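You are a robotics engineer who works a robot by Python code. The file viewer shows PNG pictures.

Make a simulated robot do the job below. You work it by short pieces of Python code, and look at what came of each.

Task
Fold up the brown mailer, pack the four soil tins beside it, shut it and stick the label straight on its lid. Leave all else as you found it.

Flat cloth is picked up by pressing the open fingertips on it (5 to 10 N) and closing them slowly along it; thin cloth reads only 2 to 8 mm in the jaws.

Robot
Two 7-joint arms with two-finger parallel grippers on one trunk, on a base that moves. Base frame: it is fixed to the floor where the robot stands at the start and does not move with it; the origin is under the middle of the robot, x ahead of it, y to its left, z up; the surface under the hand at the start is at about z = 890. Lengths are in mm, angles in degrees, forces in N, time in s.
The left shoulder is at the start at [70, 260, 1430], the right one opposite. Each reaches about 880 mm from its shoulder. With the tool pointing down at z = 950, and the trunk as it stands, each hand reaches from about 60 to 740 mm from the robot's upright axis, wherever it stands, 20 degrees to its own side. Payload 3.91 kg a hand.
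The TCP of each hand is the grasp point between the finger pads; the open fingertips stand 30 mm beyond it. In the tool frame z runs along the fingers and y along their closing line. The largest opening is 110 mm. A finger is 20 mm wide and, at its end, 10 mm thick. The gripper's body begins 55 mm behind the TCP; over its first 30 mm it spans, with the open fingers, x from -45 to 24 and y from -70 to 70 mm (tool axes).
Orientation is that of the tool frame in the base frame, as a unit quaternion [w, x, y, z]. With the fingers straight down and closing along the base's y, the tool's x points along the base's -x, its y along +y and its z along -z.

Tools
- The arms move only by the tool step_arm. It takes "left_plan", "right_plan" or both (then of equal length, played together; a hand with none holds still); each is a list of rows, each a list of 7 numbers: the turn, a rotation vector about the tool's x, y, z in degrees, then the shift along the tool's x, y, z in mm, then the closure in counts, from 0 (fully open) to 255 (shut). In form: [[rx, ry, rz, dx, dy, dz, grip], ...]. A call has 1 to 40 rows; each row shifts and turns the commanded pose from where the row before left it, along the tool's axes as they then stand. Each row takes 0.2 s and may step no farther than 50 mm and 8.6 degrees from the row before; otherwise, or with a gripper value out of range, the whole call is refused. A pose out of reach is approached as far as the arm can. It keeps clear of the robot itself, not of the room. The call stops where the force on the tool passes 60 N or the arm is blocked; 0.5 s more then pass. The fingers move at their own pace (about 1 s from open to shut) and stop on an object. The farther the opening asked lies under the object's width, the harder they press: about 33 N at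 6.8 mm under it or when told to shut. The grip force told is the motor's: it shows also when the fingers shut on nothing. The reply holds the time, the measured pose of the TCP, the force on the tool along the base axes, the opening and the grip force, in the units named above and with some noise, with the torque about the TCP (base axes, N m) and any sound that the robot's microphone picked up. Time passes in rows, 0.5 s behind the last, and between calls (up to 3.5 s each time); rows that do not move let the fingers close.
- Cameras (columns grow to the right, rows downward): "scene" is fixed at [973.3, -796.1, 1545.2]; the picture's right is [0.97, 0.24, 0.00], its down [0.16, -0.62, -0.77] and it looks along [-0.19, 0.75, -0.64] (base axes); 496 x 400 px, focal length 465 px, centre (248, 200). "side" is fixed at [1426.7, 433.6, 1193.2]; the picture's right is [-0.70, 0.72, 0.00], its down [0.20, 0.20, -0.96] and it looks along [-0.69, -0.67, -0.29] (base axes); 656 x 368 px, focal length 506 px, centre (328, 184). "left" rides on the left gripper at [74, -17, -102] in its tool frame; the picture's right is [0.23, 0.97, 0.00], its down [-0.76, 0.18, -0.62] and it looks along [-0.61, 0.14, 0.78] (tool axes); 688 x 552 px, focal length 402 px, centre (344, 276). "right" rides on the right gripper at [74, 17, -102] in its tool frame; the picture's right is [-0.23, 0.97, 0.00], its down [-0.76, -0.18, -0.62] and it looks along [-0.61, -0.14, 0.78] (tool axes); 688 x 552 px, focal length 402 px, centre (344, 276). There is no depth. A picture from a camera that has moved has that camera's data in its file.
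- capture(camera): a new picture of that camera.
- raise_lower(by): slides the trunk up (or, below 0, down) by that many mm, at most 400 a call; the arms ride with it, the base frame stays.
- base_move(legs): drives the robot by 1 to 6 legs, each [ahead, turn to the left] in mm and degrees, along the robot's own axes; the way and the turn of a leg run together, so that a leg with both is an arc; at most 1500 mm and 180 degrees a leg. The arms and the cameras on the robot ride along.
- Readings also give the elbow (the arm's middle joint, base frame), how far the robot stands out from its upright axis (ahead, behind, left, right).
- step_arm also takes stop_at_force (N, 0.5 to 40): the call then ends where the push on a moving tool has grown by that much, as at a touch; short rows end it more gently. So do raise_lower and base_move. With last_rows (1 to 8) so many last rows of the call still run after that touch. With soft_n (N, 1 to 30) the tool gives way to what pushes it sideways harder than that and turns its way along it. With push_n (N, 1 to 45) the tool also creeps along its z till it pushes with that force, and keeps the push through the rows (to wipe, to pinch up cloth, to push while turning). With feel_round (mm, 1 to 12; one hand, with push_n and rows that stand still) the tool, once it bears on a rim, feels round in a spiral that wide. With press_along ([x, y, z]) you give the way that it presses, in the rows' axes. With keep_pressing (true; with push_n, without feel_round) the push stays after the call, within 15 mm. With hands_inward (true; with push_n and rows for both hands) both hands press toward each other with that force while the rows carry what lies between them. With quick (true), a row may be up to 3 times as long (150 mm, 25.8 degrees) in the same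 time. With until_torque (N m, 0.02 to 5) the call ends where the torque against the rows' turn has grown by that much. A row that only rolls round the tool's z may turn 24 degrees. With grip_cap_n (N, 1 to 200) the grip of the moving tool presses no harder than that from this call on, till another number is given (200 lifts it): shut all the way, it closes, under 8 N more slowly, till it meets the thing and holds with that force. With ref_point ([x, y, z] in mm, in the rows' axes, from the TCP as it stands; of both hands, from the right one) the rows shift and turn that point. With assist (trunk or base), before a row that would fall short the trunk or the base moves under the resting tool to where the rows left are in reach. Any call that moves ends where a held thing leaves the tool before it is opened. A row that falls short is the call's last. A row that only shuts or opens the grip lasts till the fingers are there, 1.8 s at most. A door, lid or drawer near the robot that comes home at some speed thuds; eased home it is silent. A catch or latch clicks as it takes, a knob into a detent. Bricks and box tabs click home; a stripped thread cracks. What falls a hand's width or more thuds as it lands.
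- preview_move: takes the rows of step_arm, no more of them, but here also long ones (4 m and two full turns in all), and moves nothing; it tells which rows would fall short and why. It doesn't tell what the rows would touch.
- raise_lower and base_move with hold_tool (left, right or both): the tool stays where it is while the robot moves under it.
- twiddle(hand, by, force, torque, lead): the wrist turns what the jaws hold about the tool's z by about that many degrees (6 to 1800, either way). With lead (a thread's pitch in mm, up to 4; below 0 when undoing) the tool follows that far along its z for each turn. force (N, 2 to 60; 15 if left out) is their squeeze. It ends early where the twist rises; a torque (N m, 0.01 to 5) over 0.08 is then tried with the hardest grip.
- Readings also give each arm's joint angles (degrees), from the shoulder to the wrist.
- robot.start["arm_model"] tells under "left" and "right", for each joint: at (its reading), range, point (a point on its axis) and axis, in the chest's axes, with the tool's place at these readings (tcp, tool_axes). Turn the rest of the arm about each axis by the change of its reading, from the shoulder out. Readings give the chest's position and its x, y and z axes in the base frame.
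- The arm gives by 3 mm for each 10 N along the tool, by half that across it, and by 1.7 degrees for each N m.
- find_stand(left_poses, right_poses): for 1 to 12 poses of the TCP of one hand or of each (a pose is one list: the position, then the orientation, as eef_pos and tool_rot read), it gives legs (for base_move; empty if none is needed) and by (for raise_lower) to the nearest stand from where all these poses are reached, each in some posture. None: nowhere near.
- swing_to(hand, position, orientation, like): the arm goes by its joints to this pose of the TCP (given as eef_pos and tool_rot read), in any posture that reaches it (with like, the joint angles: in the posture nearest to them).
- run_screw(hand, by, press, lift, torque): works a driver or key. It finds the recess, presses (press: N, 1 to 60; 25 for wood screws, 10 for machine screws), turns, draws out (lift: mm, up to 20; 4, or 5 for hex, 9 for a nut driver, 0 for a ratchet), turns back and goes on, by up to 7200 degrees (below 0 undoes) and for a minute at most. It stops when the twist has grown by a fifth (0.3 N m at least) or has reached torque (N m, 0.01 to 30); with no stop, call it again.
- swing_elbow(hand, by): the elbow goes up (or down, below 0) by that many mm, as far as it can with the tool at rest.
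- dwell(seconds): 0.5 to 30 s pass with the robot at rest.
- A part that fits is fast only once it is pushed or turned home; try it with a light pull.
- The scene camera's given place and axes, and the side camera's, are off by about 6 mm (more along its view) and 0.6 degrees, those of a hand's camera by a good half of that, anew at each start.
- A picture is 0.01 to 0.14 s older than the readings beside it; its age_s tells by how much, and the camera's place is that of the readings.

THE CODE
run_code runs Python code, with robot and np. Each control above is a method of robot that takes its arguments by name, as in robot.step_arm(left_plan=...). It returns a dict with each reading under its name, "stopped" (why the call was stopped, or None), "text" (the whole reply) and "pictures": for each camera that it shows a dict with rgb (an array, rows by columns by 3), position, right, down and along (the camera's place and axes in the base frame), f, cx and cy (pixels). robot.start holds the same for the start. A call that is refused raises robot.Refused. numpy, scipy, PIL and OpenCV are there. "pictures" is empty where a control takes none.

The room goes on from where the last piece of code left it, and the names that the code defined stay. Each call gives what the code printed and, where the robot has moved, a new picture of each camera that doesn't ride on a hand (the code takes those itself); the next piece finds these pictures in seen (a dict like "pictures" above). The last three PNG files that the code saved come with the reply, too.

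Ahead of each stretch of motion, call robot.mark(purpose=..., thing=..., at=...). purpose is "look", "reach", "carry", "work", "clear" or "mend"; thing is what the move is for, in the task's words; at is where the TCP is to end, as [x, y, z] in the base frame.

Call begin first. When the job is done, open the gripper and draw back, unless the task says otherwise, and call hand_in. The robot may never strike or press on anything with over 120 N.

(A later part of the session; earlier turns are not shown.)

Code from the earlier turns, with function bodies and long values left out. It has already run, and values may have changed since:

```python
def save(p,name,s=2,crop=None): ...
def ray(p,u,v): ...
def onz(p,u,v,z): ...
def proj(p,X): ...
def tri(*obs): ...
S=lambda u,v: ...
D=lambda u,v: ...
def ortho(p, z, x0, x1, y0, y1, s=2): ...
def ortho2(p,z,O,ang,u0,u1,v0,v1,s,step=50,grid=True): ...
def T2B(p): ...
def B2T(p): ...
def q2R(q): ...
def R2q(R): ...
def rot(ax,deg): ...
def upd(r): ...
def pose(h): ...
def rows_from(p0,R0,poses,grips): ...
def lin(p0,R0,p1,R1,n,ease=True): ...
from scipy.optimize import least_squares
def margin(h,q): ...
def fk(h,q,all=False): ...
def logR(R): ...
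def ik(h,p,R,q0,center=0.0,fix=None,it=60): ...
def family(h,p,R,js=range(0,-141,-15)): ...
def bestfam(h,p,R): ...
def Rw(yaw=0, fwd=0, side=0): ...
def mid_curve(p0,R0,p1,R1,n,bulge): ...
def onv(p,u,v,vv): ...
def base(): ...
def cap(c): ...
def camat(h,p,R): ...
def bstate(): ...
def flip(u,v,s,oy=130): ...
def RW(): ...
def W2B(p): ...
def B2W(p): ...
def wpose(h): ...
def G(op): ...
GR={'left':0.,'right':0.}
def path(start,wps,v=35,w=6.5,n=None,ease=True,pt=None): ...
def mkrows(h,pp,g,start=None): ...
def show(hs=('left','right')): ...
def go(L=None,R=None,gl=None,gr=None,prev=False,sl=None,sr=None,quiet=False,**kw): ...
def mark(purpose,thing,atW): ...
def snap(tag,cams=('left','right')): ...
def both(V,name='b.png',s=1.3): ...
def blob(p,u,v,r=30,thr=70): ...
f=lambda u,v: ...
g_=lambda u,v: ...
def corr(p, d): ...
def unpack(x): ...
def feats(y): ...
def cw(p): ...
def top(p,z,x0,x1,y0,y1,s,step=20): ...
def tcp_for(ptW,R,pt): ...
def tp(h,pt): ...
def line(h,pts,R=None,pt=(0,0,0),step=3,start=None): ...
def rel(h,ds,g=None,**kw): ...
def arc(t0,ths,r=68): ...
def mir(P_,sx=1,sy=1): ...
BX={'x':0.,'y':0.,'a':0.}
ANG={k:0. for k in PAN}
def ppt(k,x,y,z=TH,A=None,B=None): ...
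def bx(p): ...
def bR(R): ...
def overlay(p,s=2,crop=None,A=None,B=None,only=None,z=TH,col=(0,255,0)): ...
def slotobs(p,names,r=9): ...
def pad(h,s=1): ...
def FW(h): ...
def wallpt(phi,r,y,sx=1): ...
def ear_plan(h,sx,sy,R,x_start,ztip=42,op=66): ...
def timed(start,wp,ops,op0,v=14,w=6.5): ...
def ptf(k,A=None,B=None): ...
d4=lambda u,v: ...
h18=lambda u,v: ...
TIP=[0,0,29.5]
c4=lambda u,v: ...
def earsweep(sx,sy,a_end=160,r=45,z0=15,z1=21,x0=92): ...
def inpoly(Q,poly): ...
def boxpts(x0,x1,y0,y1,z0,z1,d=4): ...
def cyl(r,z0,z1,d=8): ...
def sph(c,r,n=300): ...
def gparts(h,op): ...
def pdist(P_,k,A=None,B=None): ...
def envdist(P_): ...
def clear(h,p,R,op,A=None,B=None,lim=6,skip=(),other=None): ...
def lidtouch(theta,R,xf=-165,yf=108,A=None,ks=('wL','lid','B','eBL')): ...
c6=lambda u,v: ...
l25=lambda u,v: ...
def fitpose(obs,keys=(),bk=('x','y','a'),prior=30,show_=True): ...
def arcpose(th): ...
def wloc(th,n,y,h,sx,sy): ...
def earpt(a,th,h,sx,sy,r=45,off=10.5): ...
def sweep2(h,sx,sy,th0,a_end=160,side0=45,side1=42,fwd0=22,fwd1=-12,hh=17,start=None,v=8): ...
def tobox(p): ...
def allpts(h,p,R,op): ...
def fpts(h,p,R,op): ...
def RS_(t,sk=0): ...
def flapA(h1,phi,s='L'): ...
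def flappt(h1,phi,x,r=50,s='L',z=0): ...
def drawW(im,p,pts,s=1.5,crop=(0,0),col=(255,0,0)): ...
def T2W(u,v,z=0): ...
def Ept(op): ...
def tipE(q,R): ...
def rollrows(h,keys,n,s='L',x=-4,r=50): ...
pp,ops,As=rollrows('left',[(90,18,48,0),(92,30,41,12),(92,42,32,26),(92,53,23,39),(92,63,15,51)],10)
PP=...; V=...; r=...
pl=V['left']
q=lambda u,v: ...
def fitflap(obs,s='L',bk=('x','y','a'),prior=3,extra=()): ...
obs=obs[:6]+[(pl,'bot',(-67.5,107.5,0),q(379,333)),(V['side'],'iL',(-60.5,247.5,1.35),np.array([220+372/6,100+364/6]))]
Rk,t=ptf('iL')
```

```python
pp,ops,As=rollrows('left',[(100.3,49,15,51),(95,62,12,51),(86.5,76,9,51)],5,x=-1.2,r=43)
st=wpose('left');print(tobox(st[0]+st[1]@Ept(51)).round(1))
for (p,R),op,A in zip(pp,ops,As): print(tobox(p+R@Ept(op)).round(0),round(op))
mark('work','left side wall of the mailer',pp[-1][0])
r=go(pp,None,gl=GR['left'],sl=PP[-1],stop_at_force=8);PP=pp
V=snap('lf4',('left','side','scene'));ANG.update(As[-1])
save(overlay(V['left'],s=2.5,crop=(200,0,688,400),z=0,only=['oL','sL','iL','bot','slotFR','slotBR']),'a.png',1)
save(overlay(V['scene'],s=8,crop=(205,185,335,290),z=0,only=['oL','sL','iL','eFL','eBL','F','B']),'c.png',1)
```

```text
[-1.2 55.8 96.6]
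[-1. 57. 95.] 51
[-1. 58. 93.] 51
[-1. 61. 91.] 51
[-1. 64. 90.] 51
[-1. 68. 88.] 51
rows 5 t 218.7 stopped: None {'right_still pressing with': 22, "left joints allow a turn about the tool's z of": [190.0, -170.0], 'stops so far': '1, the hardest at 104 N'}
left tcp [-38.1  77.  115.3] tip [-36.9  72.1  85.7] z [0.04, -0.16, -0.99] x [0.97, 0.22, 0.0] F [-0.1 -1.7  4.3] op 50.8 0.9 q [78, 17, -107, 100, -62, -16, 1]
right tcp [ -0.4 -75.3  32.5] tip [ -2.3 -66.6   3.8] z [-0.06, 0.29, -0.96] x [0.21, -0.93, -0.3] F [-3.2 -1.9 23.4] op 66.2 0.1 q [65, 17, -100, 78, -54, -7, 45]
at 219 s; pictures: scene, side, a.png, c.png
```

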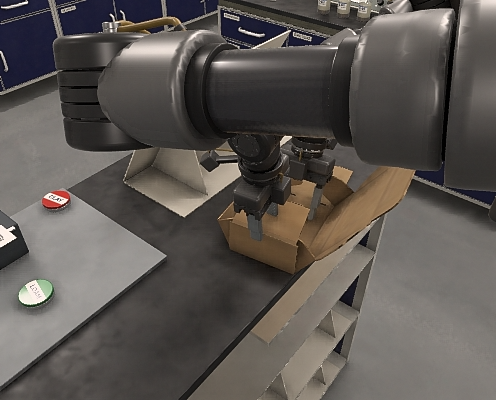

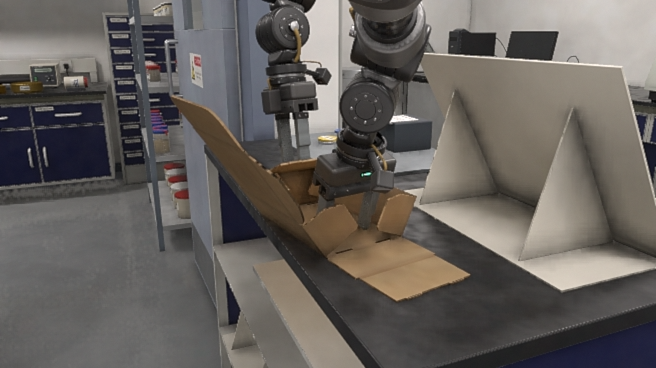

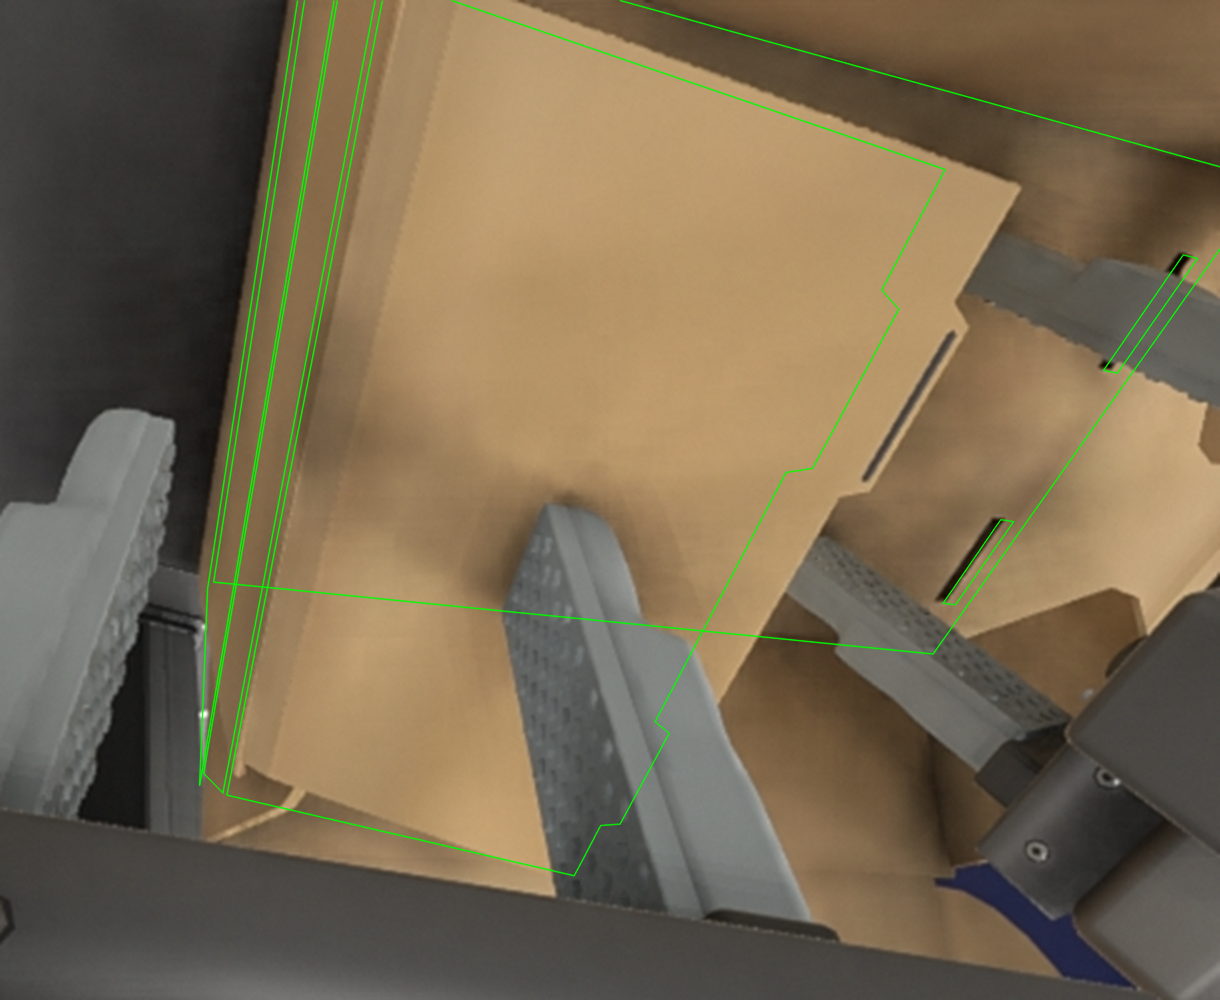

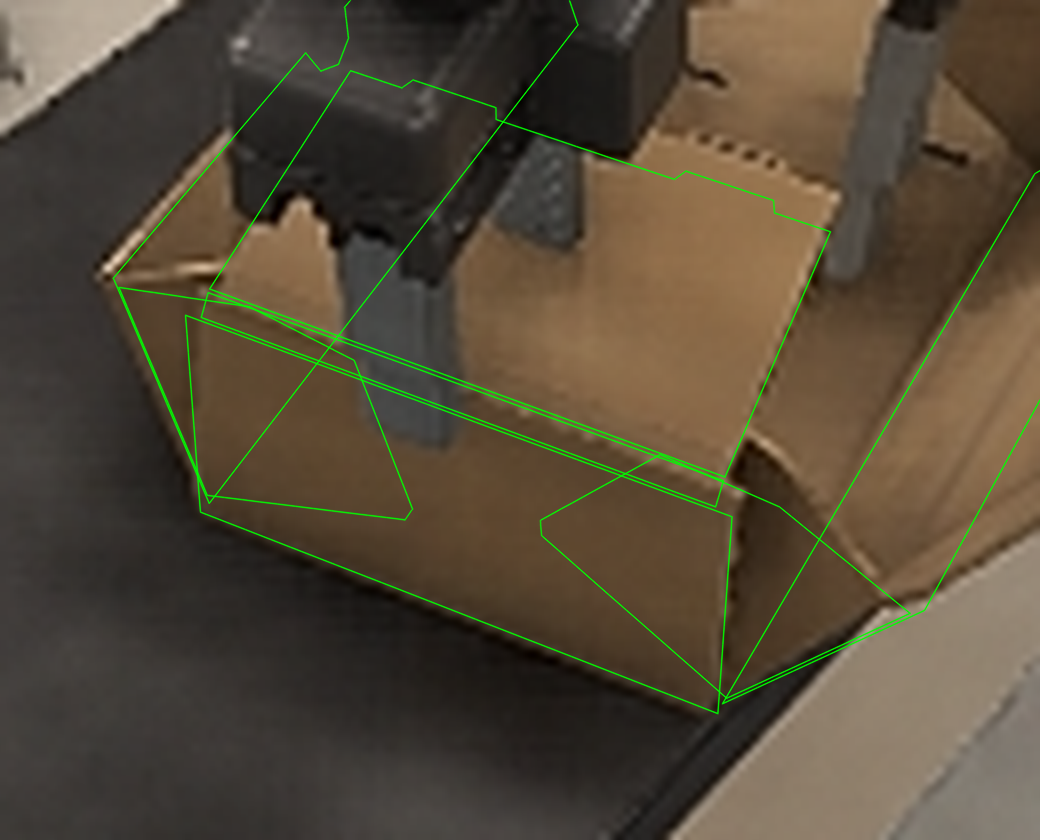

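```python
pl=V['left'];q=lambda u,v:np.array([u/2.5+200,v/2.5]);qs=lambda u,v:np.array([u/8+205,v/8+185])
obs=[(pl,'iL',(60.5,247.5,0),q(1020,186)),(pl,'iL',(45.5,250.5,0),q(968,326)),(pl,'iL',(24,250.5,0),q(868,492)),(pl,'iL',(22.5,247.5,0),q(838,498)),(pl,'oL',(-67.5,175.5,0),q(236,777)),(pl,'bot',(-67.5,107.5,0),q(200,580)),
(V['scene'],'iL',(-60.5,247.5,0),qs(840,192)),(V['scene'],'oL',(67.5,175.5,0),qs(200,289)),(V['scene'],'oL',(-67.5,175.5,0),qs(741,494))]
fitflap(obs,prior=1)
Rk,t=ptf('iL');print('finger edge in inner wall coords',Rk.T@(tp('left',Ept(51))-t))
save(V['left'],'a.png',5,crop=(230,230,430,380))
save(V['side'],'b.png',8,crop=(240,120,370,230))
```

```text
{'x': -14.7, 'y': -22.7, 'a': 12.7, 'h1': 93.6, 'phi': 62.9} [0.2 0.6 0.3 0.8 1.1 1.2 0.8 0.5 0.4]
finger edge in inner wall coords [ -0.7 221.5  -1.2]
at 219 s; pictures: a.png, b.png
```

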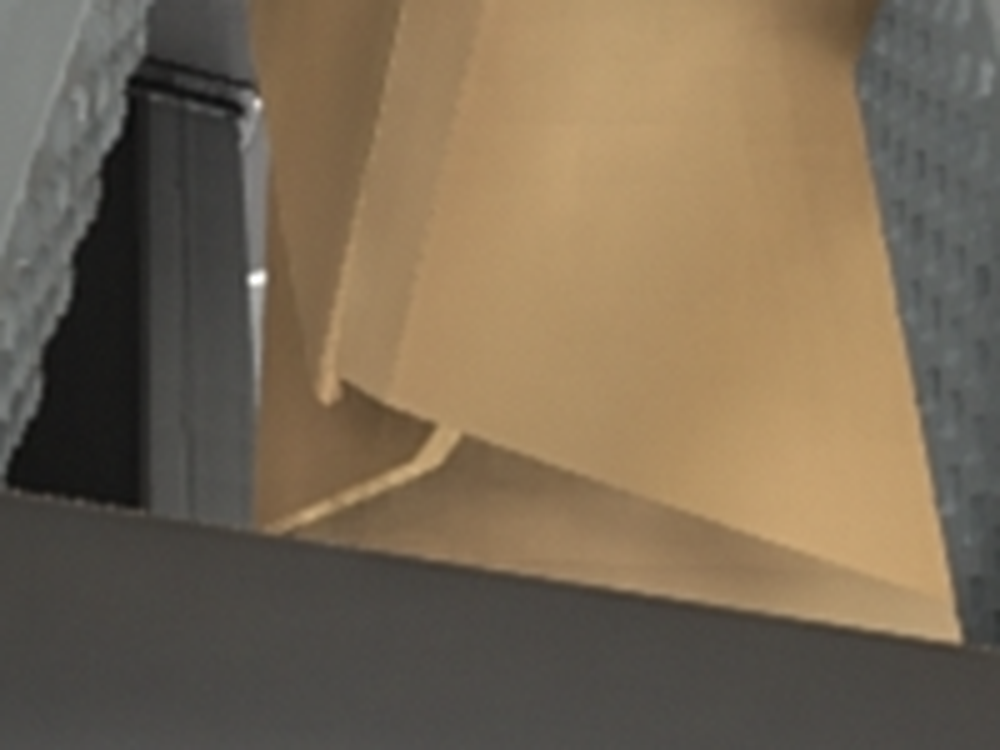

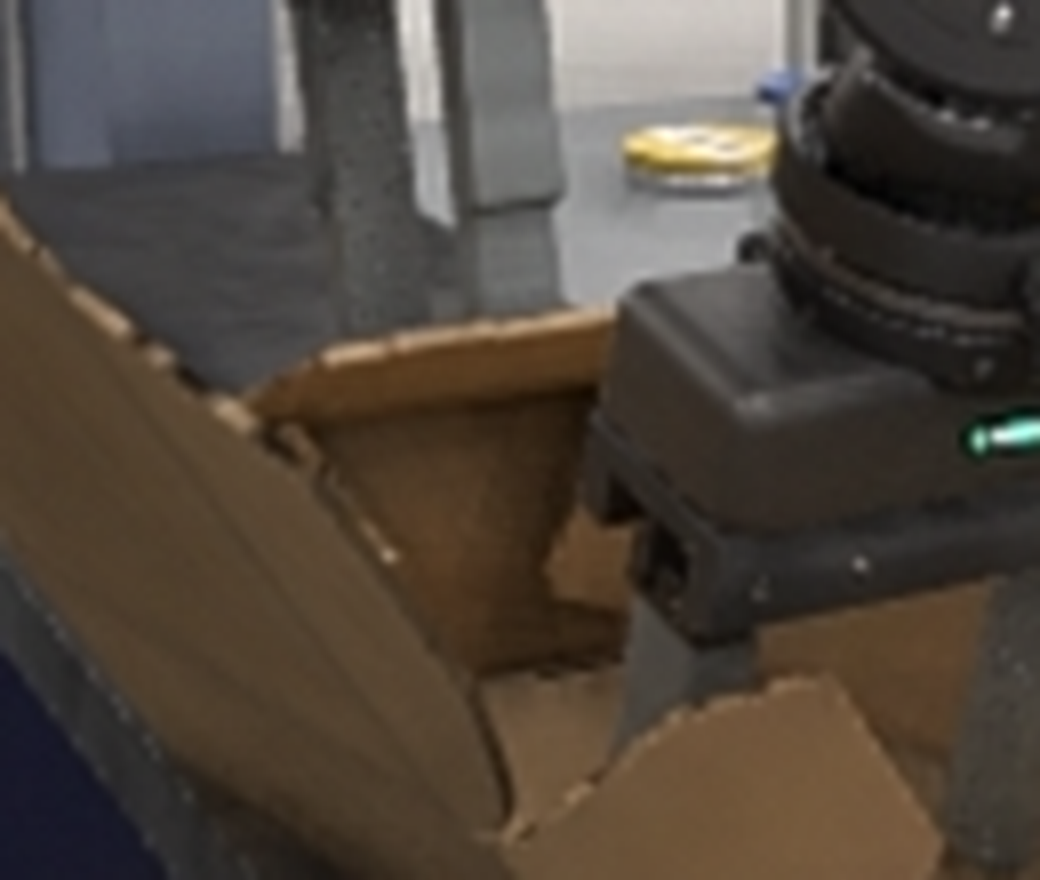

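```python
BXL=dict(BX);BX.update(x=-14.4,y=-24.6,a=13.0);ANG.update(B=53,F=68.5)
p0,R0=wpose('right');sr=(p0+[0,0,-9],R0)
RP=bR(Rw(90,0,4))
wps=[(bx([0,-47,25]),R0),(bx([-2,-56,68]),bR(Rw(90,0,12))),(bx([-8,-84,92]),bR(Rw(90,0,7))),(bx([-14,-111,90]),RP)]
pp=path(sr,wps,v=16,w=5,pt=TIP)
n=len(pp);ops=np.interp(np.arange(1,n+1),[0,3,n-2,n],[66,66,96,96])
for (p,R),op in zip(pp,ops): print(tobox(p+R@TIP).round(0),round(op),clear('right',p,R,op,other=('left',*wpose('left'),51)))
r=robot.preview_move(right_plan=mkrows('right',pp,0,sr));print(r['text'])
if 'every row' in r['text']:
    mark('reach','right ears of the mailer',pp[-1][0])
    r=go(None,pp,gr=[G(o) for o in ops],sr=sr);PR=pp
    V=snap('re0',('right','left','side'))
    save(overlay(V['right'],s=1.5,only=['bot','F','B','eFR','eBR','oR','slotFR','slotBR','iL']),'a.png',1)
    save(overlay(V['side'],s=5,crop=(230,110,450,290),only=['bot','F','B','eFR','eBR','eFL','eBL','iL']),'b.png',1)
```

```text
[  2. -44.   4.] 66 [('f+', 'bot', -1.3), ('f+', 'table', 1.3), ('f-', 'bot', -1.3), ('f-', 'table', 1.4)]
[  1. -46.  15.] 66 []
[ -0. -47.  28.] 66 []
[ -1. -50.  43.] 71 []
[ -1. -53.  58.] 76 []
[ -2. -57.  71.] 81 []
[ -4. -67.  83.] 86 []
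[ -7. -79.  91.] 91 []
[-10. -91.  92.] 96 []
[ -12. -102.   91.] 96 []
[ -14. -111.   90.] 96 []
every row is in reach
rows 11 t 222.1 stopped: None {"right joints allow a turn about the tool's z of": [110.0, -250.0], 'stops so far': '1, the hardest at 104 N'}
left tcp [-35.5  76.8 112.6] tip [-34.5  72.1  83. ] z [0.04, -0.16, -0.99] x [0.97, 0.22, -0.0] F [ 0.4 -0.7  3.9] op 50.8 0.2 q [78, 17, -107, 100, -62, -15, 1]
right tcp [  -4.2 -139.3  120.1] tip [  -4.8 -137.3   90.2] z [-0.02, 0.07, -1.0] x [0.23, -0.97, -0.07] F [-0.4  0.5  0.5] op 96.2 0.0 q [77, 21, -101, 95, -72, -12, 61]
at 222 s; pictures: scene, side, a.png, b.png
```

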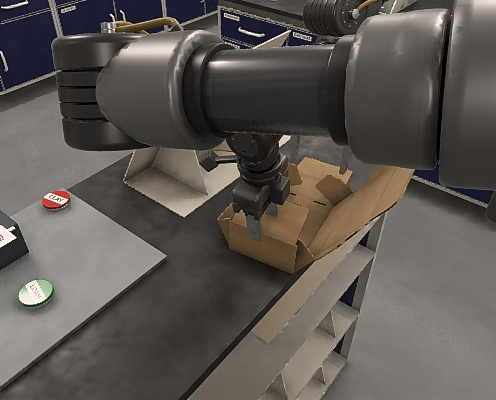

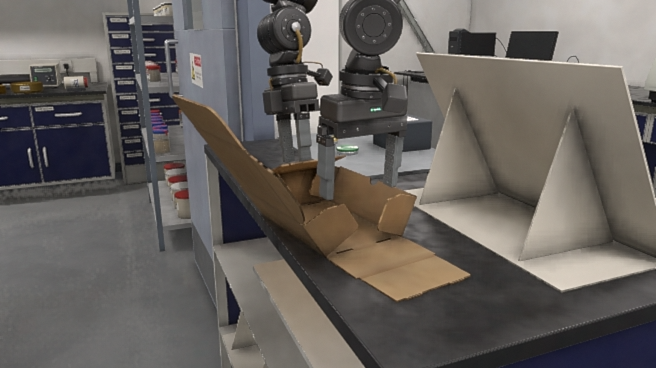

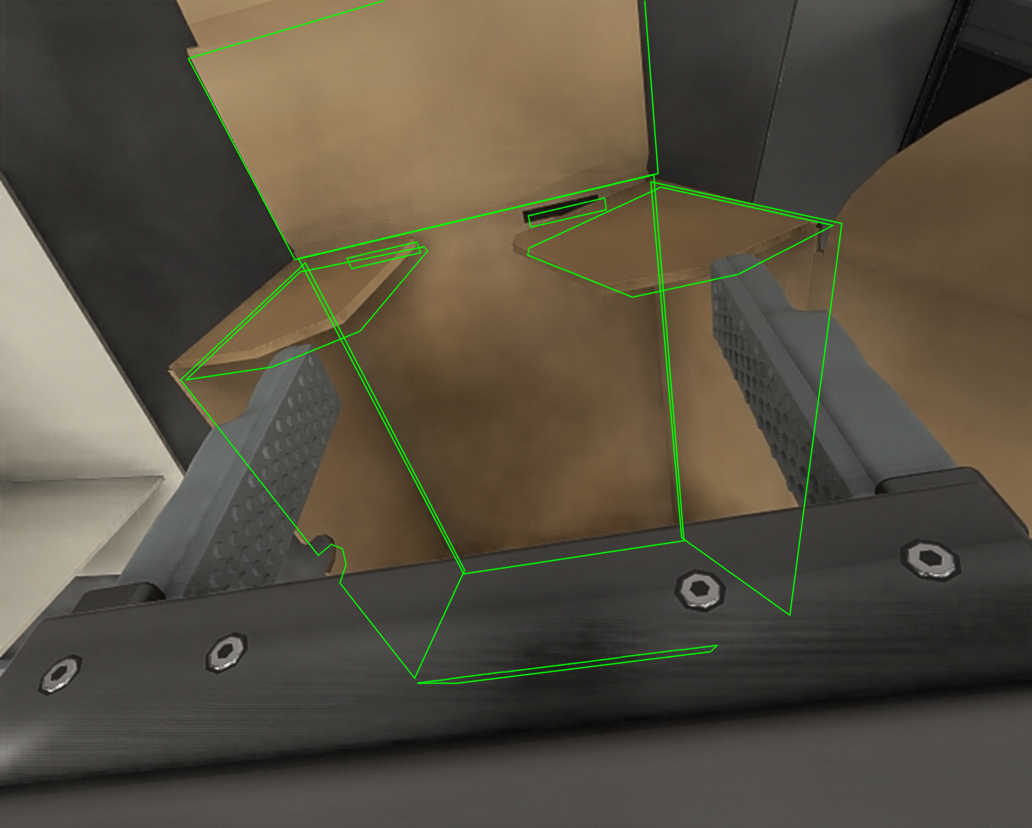

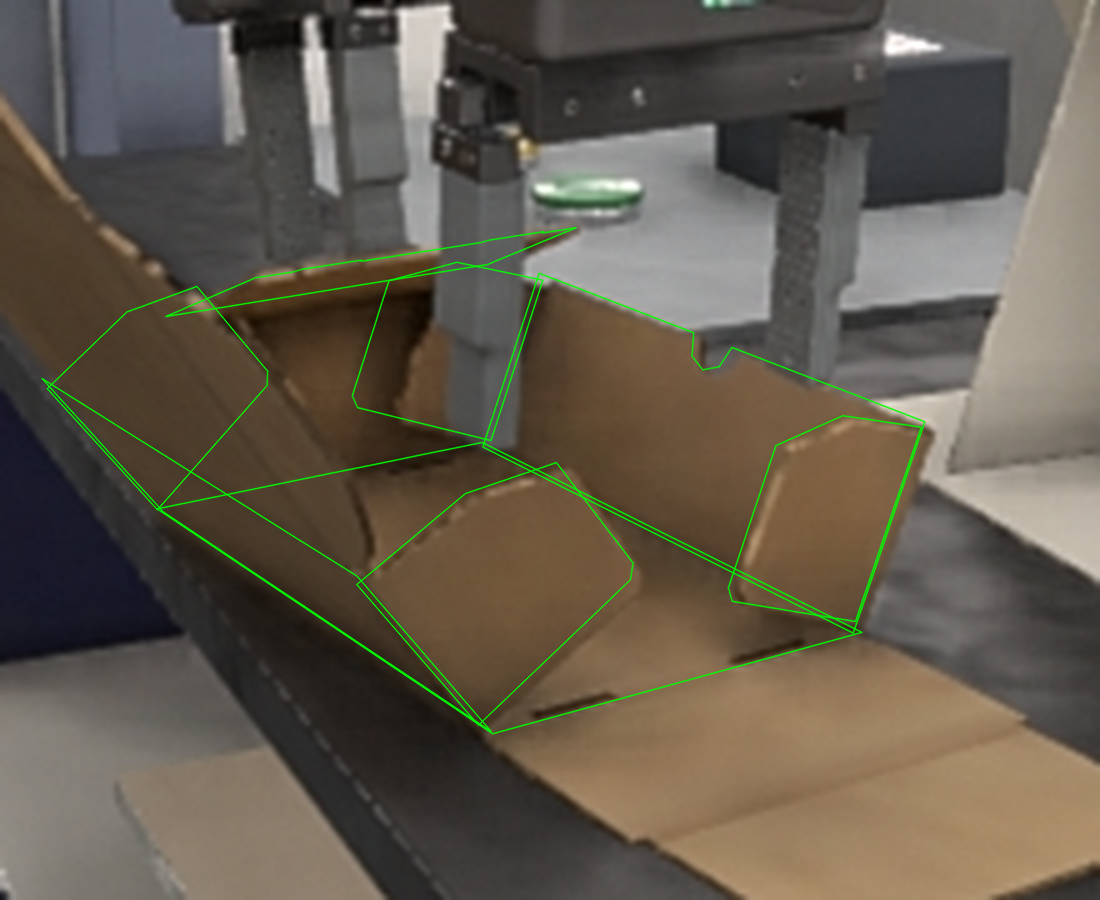

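```python
pr=V['right'];q=lambda u,v:np.array([u,v])/1.5
obs=[(pr,'oR',(67.5,-175.5),q(187,49)),(pr,'oR',(67.5,-107.5),q(293,259)),(pr,'bot',(-21,-101.2),q(524,217)),(pr,'oR',(-67.5,-107.5),q(650,173)),
(pr,'eFR',(116,-166.5,1.35),q(339,320)),(pr,'eFR',(129,-142,1.35),q(256,354)),(pr,'F',(133.5,-105,1.35),q(172,370)),(pr,'eFR',(73,-166.5,1.35),q(412,243)),
(pr,'eBR',(-116,-166.5,1.35),q(603,288)),(pr,'eBR',(-73,-166.5,1.35),q(516,246)),(pr,'eBR',(-131.5,-104.5,1.35),q(820,226))]
fitpose(obs,keys=('F','B','eFR','eBR'),bk=('x','y','a','z'),prior=3)
save(overlay(pr,s=2.5,crop=(90,100,590,330),z=1.35,only=['bot','F','B','eFR','eBR','oR','slotFR','slotBR']),'a.png',1)
for k,sx in (('eFR',1),('eBR',-1)):
    print(k,[tobox(ppt(k,sx*(66+r_),-104.5-l,1.35)).round(1) for r_,l in ((63,37.5),(58,47),(50,62))])
print(tobox(tp('right',TIP)))
```

```text
pose {'x': -12.2, 'y': -24.5, 'a': 12.5, 'z': -2.5, 'F': 66.3, 'B': 56.5, 'eFR': 80.2, 'eBR': 84.2}
res [1.6 2.  0.7 1.2 0.4 0.6 1.1 1.3 1.1 0.6 1.3]
eFR [array([  57.4, -110.9,   71.4]), array([  46.8, -112.5,   70.6]), array([  30.1, -115. ,   69.2])]
eBR [array([ -69.7, -108.3,   72. ]), array([ -59.1, -109.3,   73. ]), array([ -42.2, -110.8,   74.6])]
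[ -17.2 -111.8   90.7]
at 222 s; pictures: a.png
```

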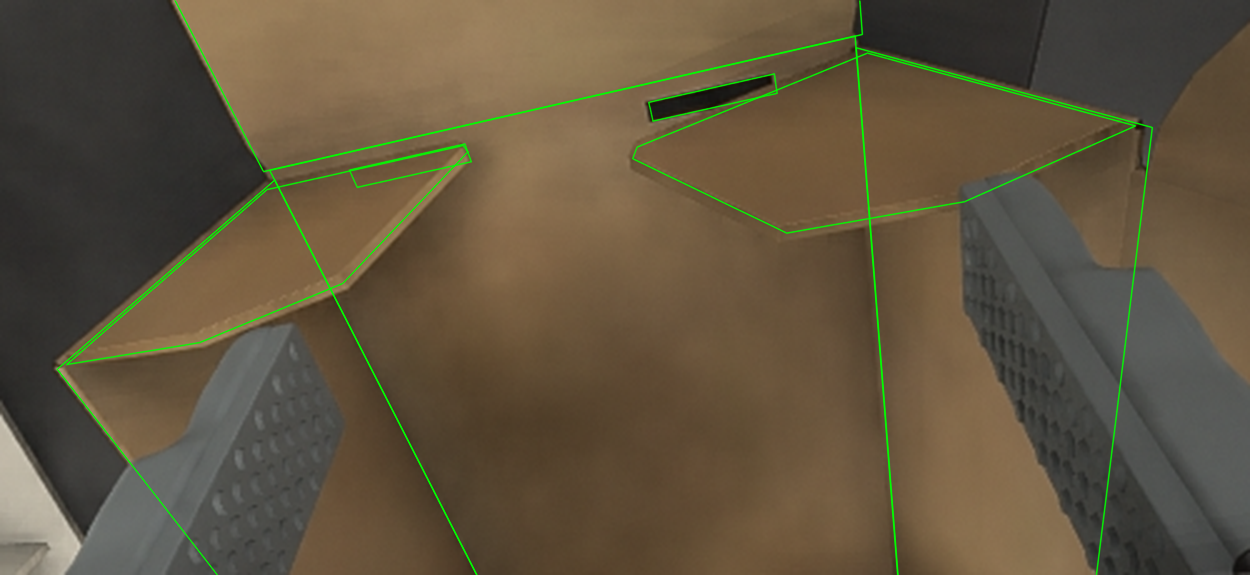

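```python
zc=BX['z'];BX['z']=0
def cpt(th,ear,r_=56.5,l=49.75):
    a=np.radians(th);n=l*np.sin(np.radians(ear));return 66+r_*np.cos(a)-n*np.sin(a),1.35+r_*np.sin(a)+n*np.cos(a)
from scipy.optimize import brentq
def earpress(thb,pre=1.5,thf0=66.3):
    xb,z=cpt(thb,84)
    thf=thf0 if cpt(thf0,80)[1]<z else brentq(lambda t:cpt(t,80)[1]-z,thf0,100)
    xf=cpt(thf,80)[0];ob=np.interp(thb,[58,66,88],[4,6,7]);of=np.interp(thf,[58,66,88],[4,6,7])
    pb=-xb+ob;pf=xf-of
    return (pb+pf)/2,pf-pb,z-pre,thf
def eprow(thb,**k):
    x,op,z,thf=earpress(thb,**k);return (bx([x,-111.5,z])-RP@TIP,RP),op,thf
RP=bR(Rw(90,0,2))
st=wpose('right');(pe,_),op0,_=eprow(56.5)
pp=[(pe+[0,0,dz]+(st[0]-pe)*[1,1,0]*f_,RP) for dz,f_ in ((11,0.5),(6.5,0.1),(3,0),(1,0),(0,0))];ops=[op0]*5
ths=np.linspace(56.5,80,11)[1:]
for i,t in enumerate(ths):
    row,op,thf=eprow(t);opd=eprow(t-0.8)[1] if i<len(ths)-1 else op
    pp.append(row);ops.append(opd);print(round(t,1),round(thf,1),tobox(row[0]+RP@TIP).round(1),round(opd,1),clear('right',*row,op,dict(ANG,B=t,F=thf),skip=('eFR','eBR')))
print(op0)
mark('work','front and back walls of the mailer',pp[-1][0])
r=go(None,pp,gr=[G(o) for o in ops],stop_at_force=14);PR=pp
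V=snap('re1',('right','left','side','scene'));ANG.update(B=80,F=80)
save(overlay(V['right'],s=1.5,z=1.35,only=['bot','F','B','eFR','eBR','oR','slotFR','slotBR']),'a.png',1)
save(overlay(V['side'],s=5,crop=(230,110,450,290),only=['bot','F','B','eFR','eBR','iL']),'b.png',1)
save(V['left'],'c.png',1.5)
```

```text
58.8 66.3 [  -5.4 -111.5   73.8] 87.7 []
61.2 66.3 [  -3.6 -111.5   73.2] 84.1 []
63.6 66.3 [  -1.8 -111.5   72.5] 80.5 []
65.9 66.3 [  -0.  -111.5   71.6] 77.0 []
68.2 67.8 [   0.5 -111.5   70.7] 72.8 []
70.6 70.3 [   0.4 -111.5   69.6] 66.7 []
73.0 72.7 [   0.4 -111.5   68.4] 60.7 []
75.3 75.1 [   0.4 -111.5   67.1] 54.8 []
77.6 77.5 [   0.3 -111.5   65.6] 49.0 []
80.0 79.9 [   0.3 -111.5   64.1] 41.5 []
89.76015355254168
rows 15 t 225.5 stopped: None {"right joints allow a turn about the tool's z of": [120.0, -250.0], 'stops so far': '1, the hardest at 104 N'}
left tcp [-35.6  77.4 112.3] tip [-34.4  72.7  82.7] z [0.04, -0.16, -0.99] x [0.97, 0.23, 0.0] F [ 0.9 -0.4  3.1] op 50.7 1.0 q [78, 17, -107, 100, -62, -16, 1]
right tcp [  10.9 -132.8   98.9] tip [  10.7 -132.    68.9] z [-0.0, 0.03, -1.0] x [0.22, -0.98, -0.03] F [-1.3 -0.5  7.7] op 40.6 0.1 q [77, 17, -106, 88, -68, -11, 59]
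at 226 s; pictures: scene, side, a.png, b.png, c.png
```

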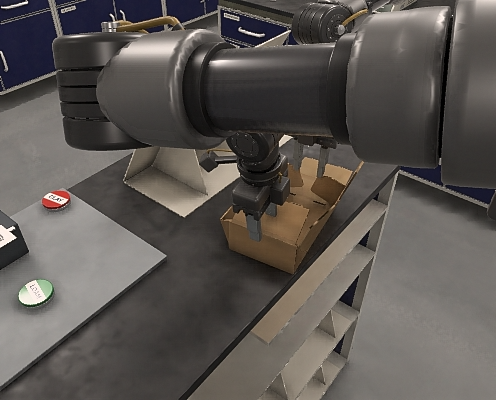

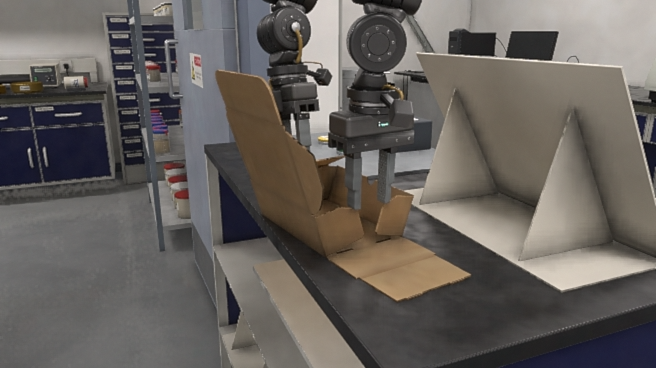

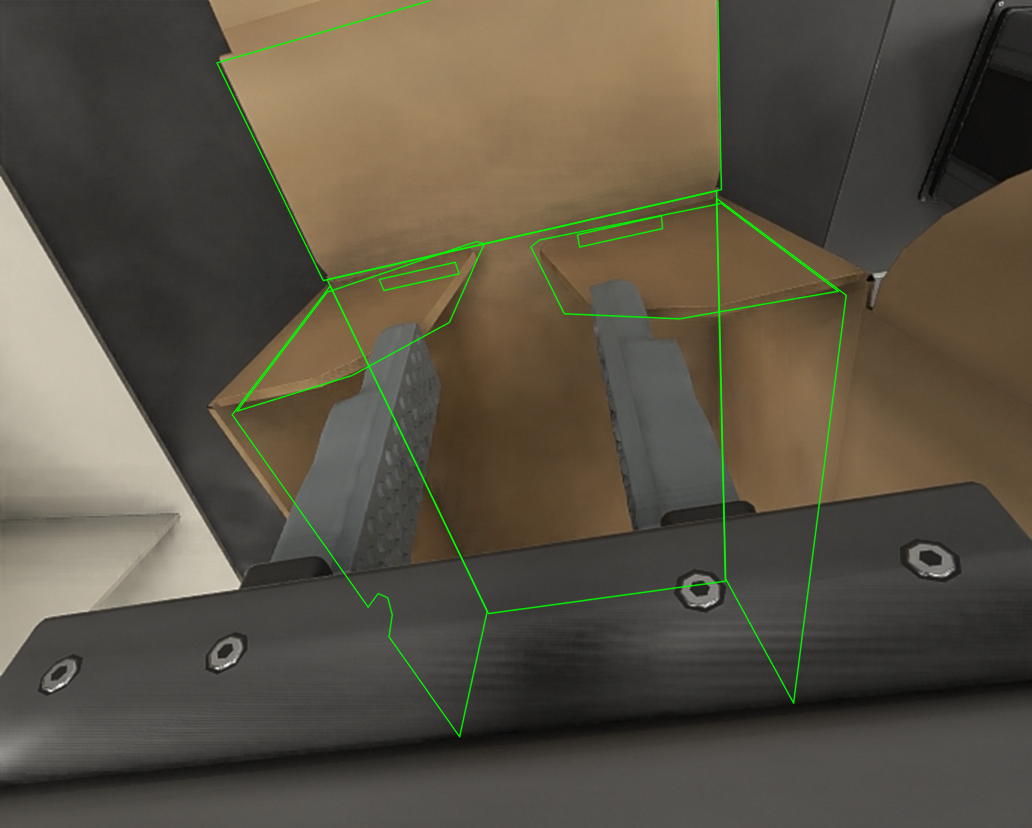

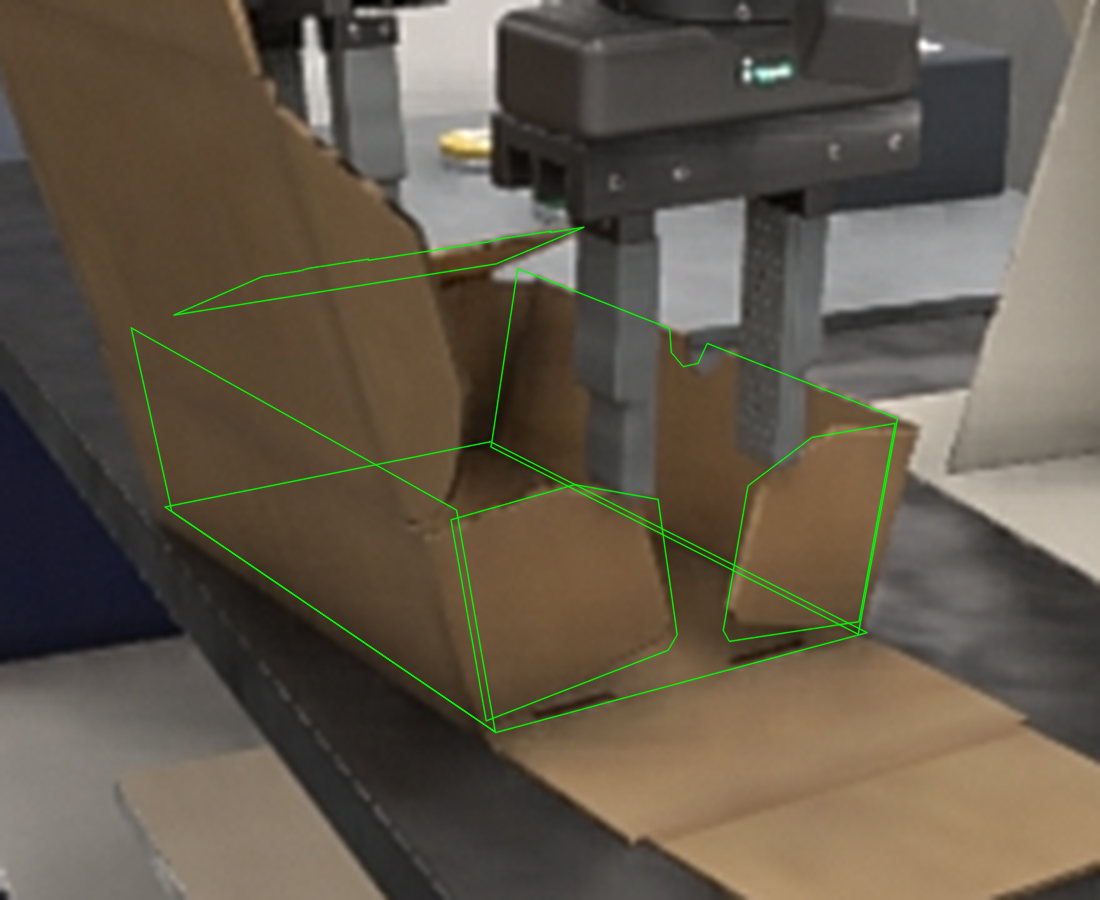

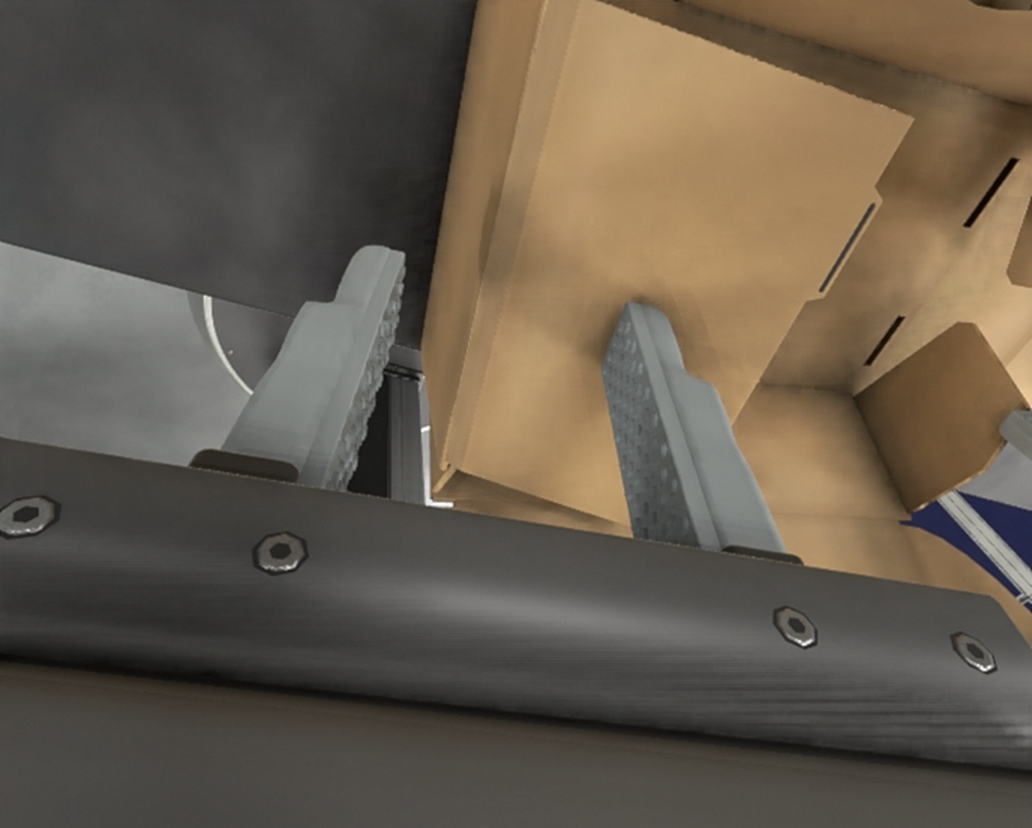

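```python
pr=V['right']
obs=[(pr,'oR',(67.5,-175.5),q(219,57)),(pr,'oR',(67.5,-107.5),q(327,280)),(pr,'oR',(-67.5,-107.5),q(719,190)),
(pr,'F',(133.5,-105,1.35),q(211,408)),(pr,'eFR',(73,-166.5,1.35),q(474,253)),(pr,'eBR',(-73,-166.5,1.35),q(541,250)),(pr,'eBR',(-131.5,-104.5,1.35),q(863,273))]
ANG.update(B=75,F=75)
fitpose(obs,keys=('F','B','eFR','eBR'),bk=('x','y','a','z'),prior=3)
save(overlay(pr,s=3,crop=(120,130,600,330),z=1.35,only=['F','B','eFR','eBR']),'a.png',1)
for k,sx in (('eFR',1),('eBR',-1)):
    print(k,[tobox(ppt(k,sx*(66+r_),-104.5-l,1.35)).round(1) for r_,l in ((63,37.5),(50,62))])
print(tobox(tp('right',TIP)));BX['z']=0
save(V['side'],'b.png',12,crop=(335,185,420,245))
save(V['scene'],'c.png',8,crop=(205,150,365,290))
```

```text
pose {'x': -12.2, 'y': -24.3, 'a': 12.4, 'z': -3.0, 'F': 72.5, 'B': 73.0, 'eFR': 80.4, 'eBR': 84.0}
res [1.4 1.3 0.7 0.2 0.3 0.4 0.7]
eFR [array([  49.7, -110.8,   69.6]), array([  22.8, -114.9,   64.5])]
eBR [array([ -48.8, -108.4,   69.5]), array([ -21.7, -111. ,   64.2])]
[  -0.7 -110.1   69.4]
at 226 s; pictures: a.png, b.png, c.png
```

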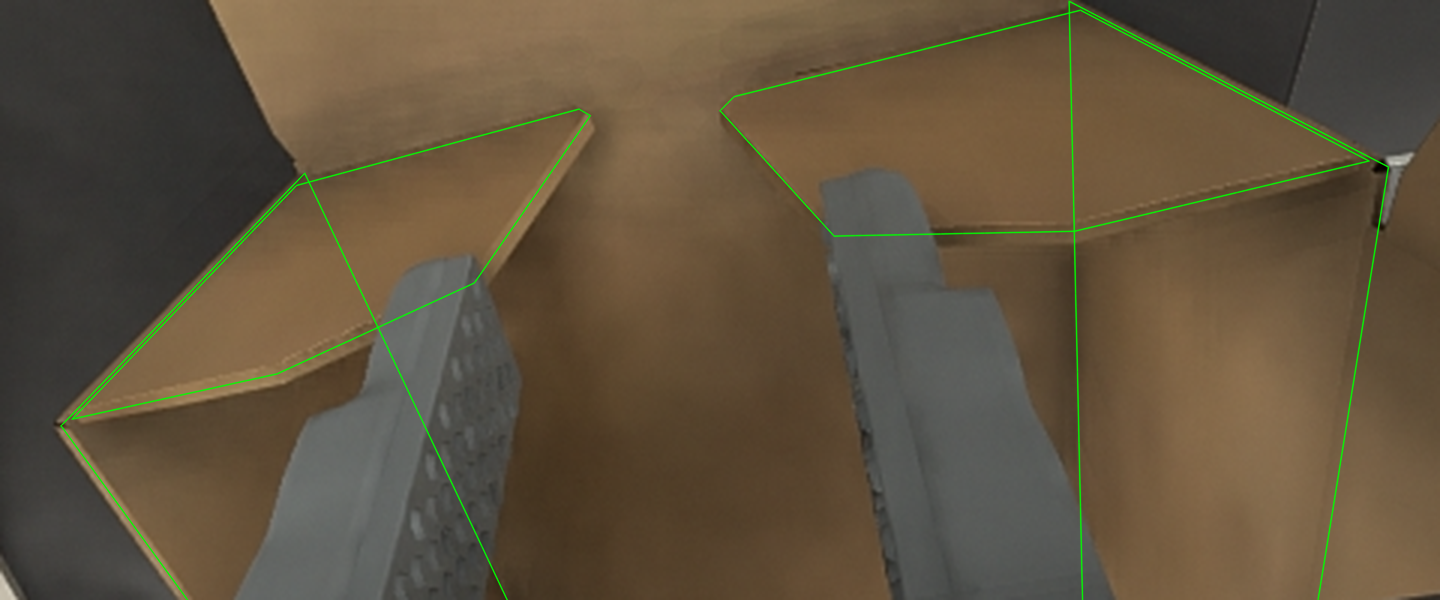

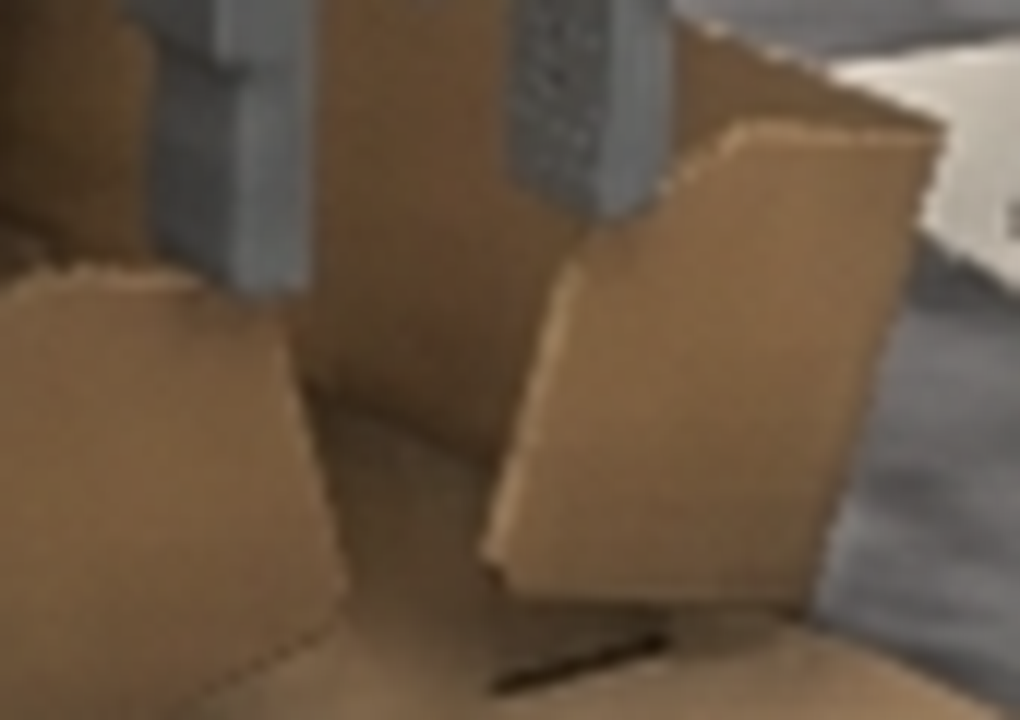

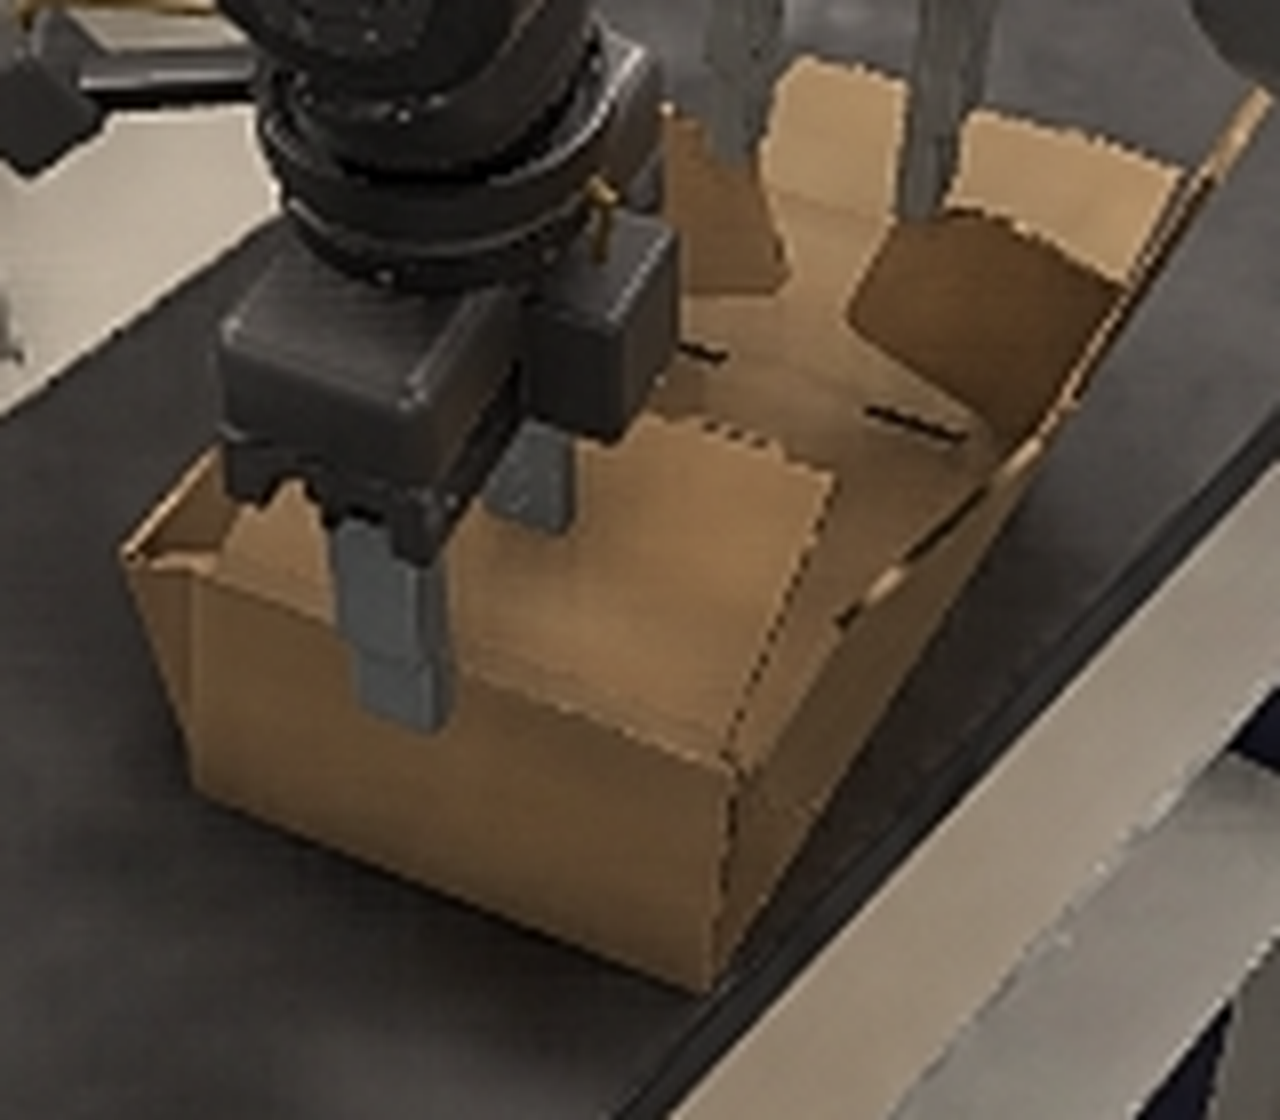

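```python
pz,_=PR[-1];pp=[];ops=[]
a0=30.2;Rr=77.5
ds=np.linspace(0,14,8)[1:]
for i,d in enumerate(list(ds)+[14]):
    dz=Rr*(np.cos(np.radians(a0+d))-np.cos(np.radians(a0)))-1.0
    dd=max(0,(d-2) if i<7 else d);dx=Rr*(np.sin(np.radians(a0+dd))-np.sin(np.radians(a0)))
    pp.append((pz+[0,0,dz],RP));ops.append(41.5-2*dx)
print(np.round(ops,1),[round(tobox(p+R@TIP)[2],1) for p,R in pp])
r=go(None,pp,gr=[GR['right']]+[G(o) for o in ops[1:]],sr=PR[-1],stop_at_force=12);PR=pp
V=snap('re2',('right','left','side','scene'));ANG.update(B=87,F=87)
save(overlay(V['right'],s=1.5,z=1.35,only=['bot','F','B','eFR','eBR','oR'],B=dict(BX,z=-3)),'a.png',1)
save(V['scene'],'b.png',8,crop=(205,150,365,290))
save(V['left'],'c.png',1.5)
```

```text
[41.5 36.9 32.3 27.9 23.6 19.4 15.4 11.4] [np.float64(61.7), np.float64(60.2), np.float64(58.6), np.float64(57.0), np.float64(55.3), np.float64(53.5), np.float64(51.7), np.float64(51.7)]
rows 8 t 227.4 stopped: None {"right joints allow a turn about the tool's z of": [120.0, -240.0], 'stops so far': '1, the hardest at 104 N'}
left tcp [-36.8  79.6 111. ] tip [-35.7  75.   81.4] z [0.04, -0.15, -0.99] x [0.97, 0.23, 0.0] F [-0.1  2.7  1.8] op 50.3 0.1 q [78, 17, -107, 100, -62, -16, 1]
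right tcp [  12.5 -132.3   87.8] tip [  12.2 -131.4   57.8] z [-0.01, 0.03, -1.0] x [0.22, -0.97, -0.03] F [-2.  -1.9 12.8] op 10.0 0.1 q [76, 17, -106, 86, -67, -11, 58]
at 228 s; pictures: scene, side, a.png, b.png, c.png
```

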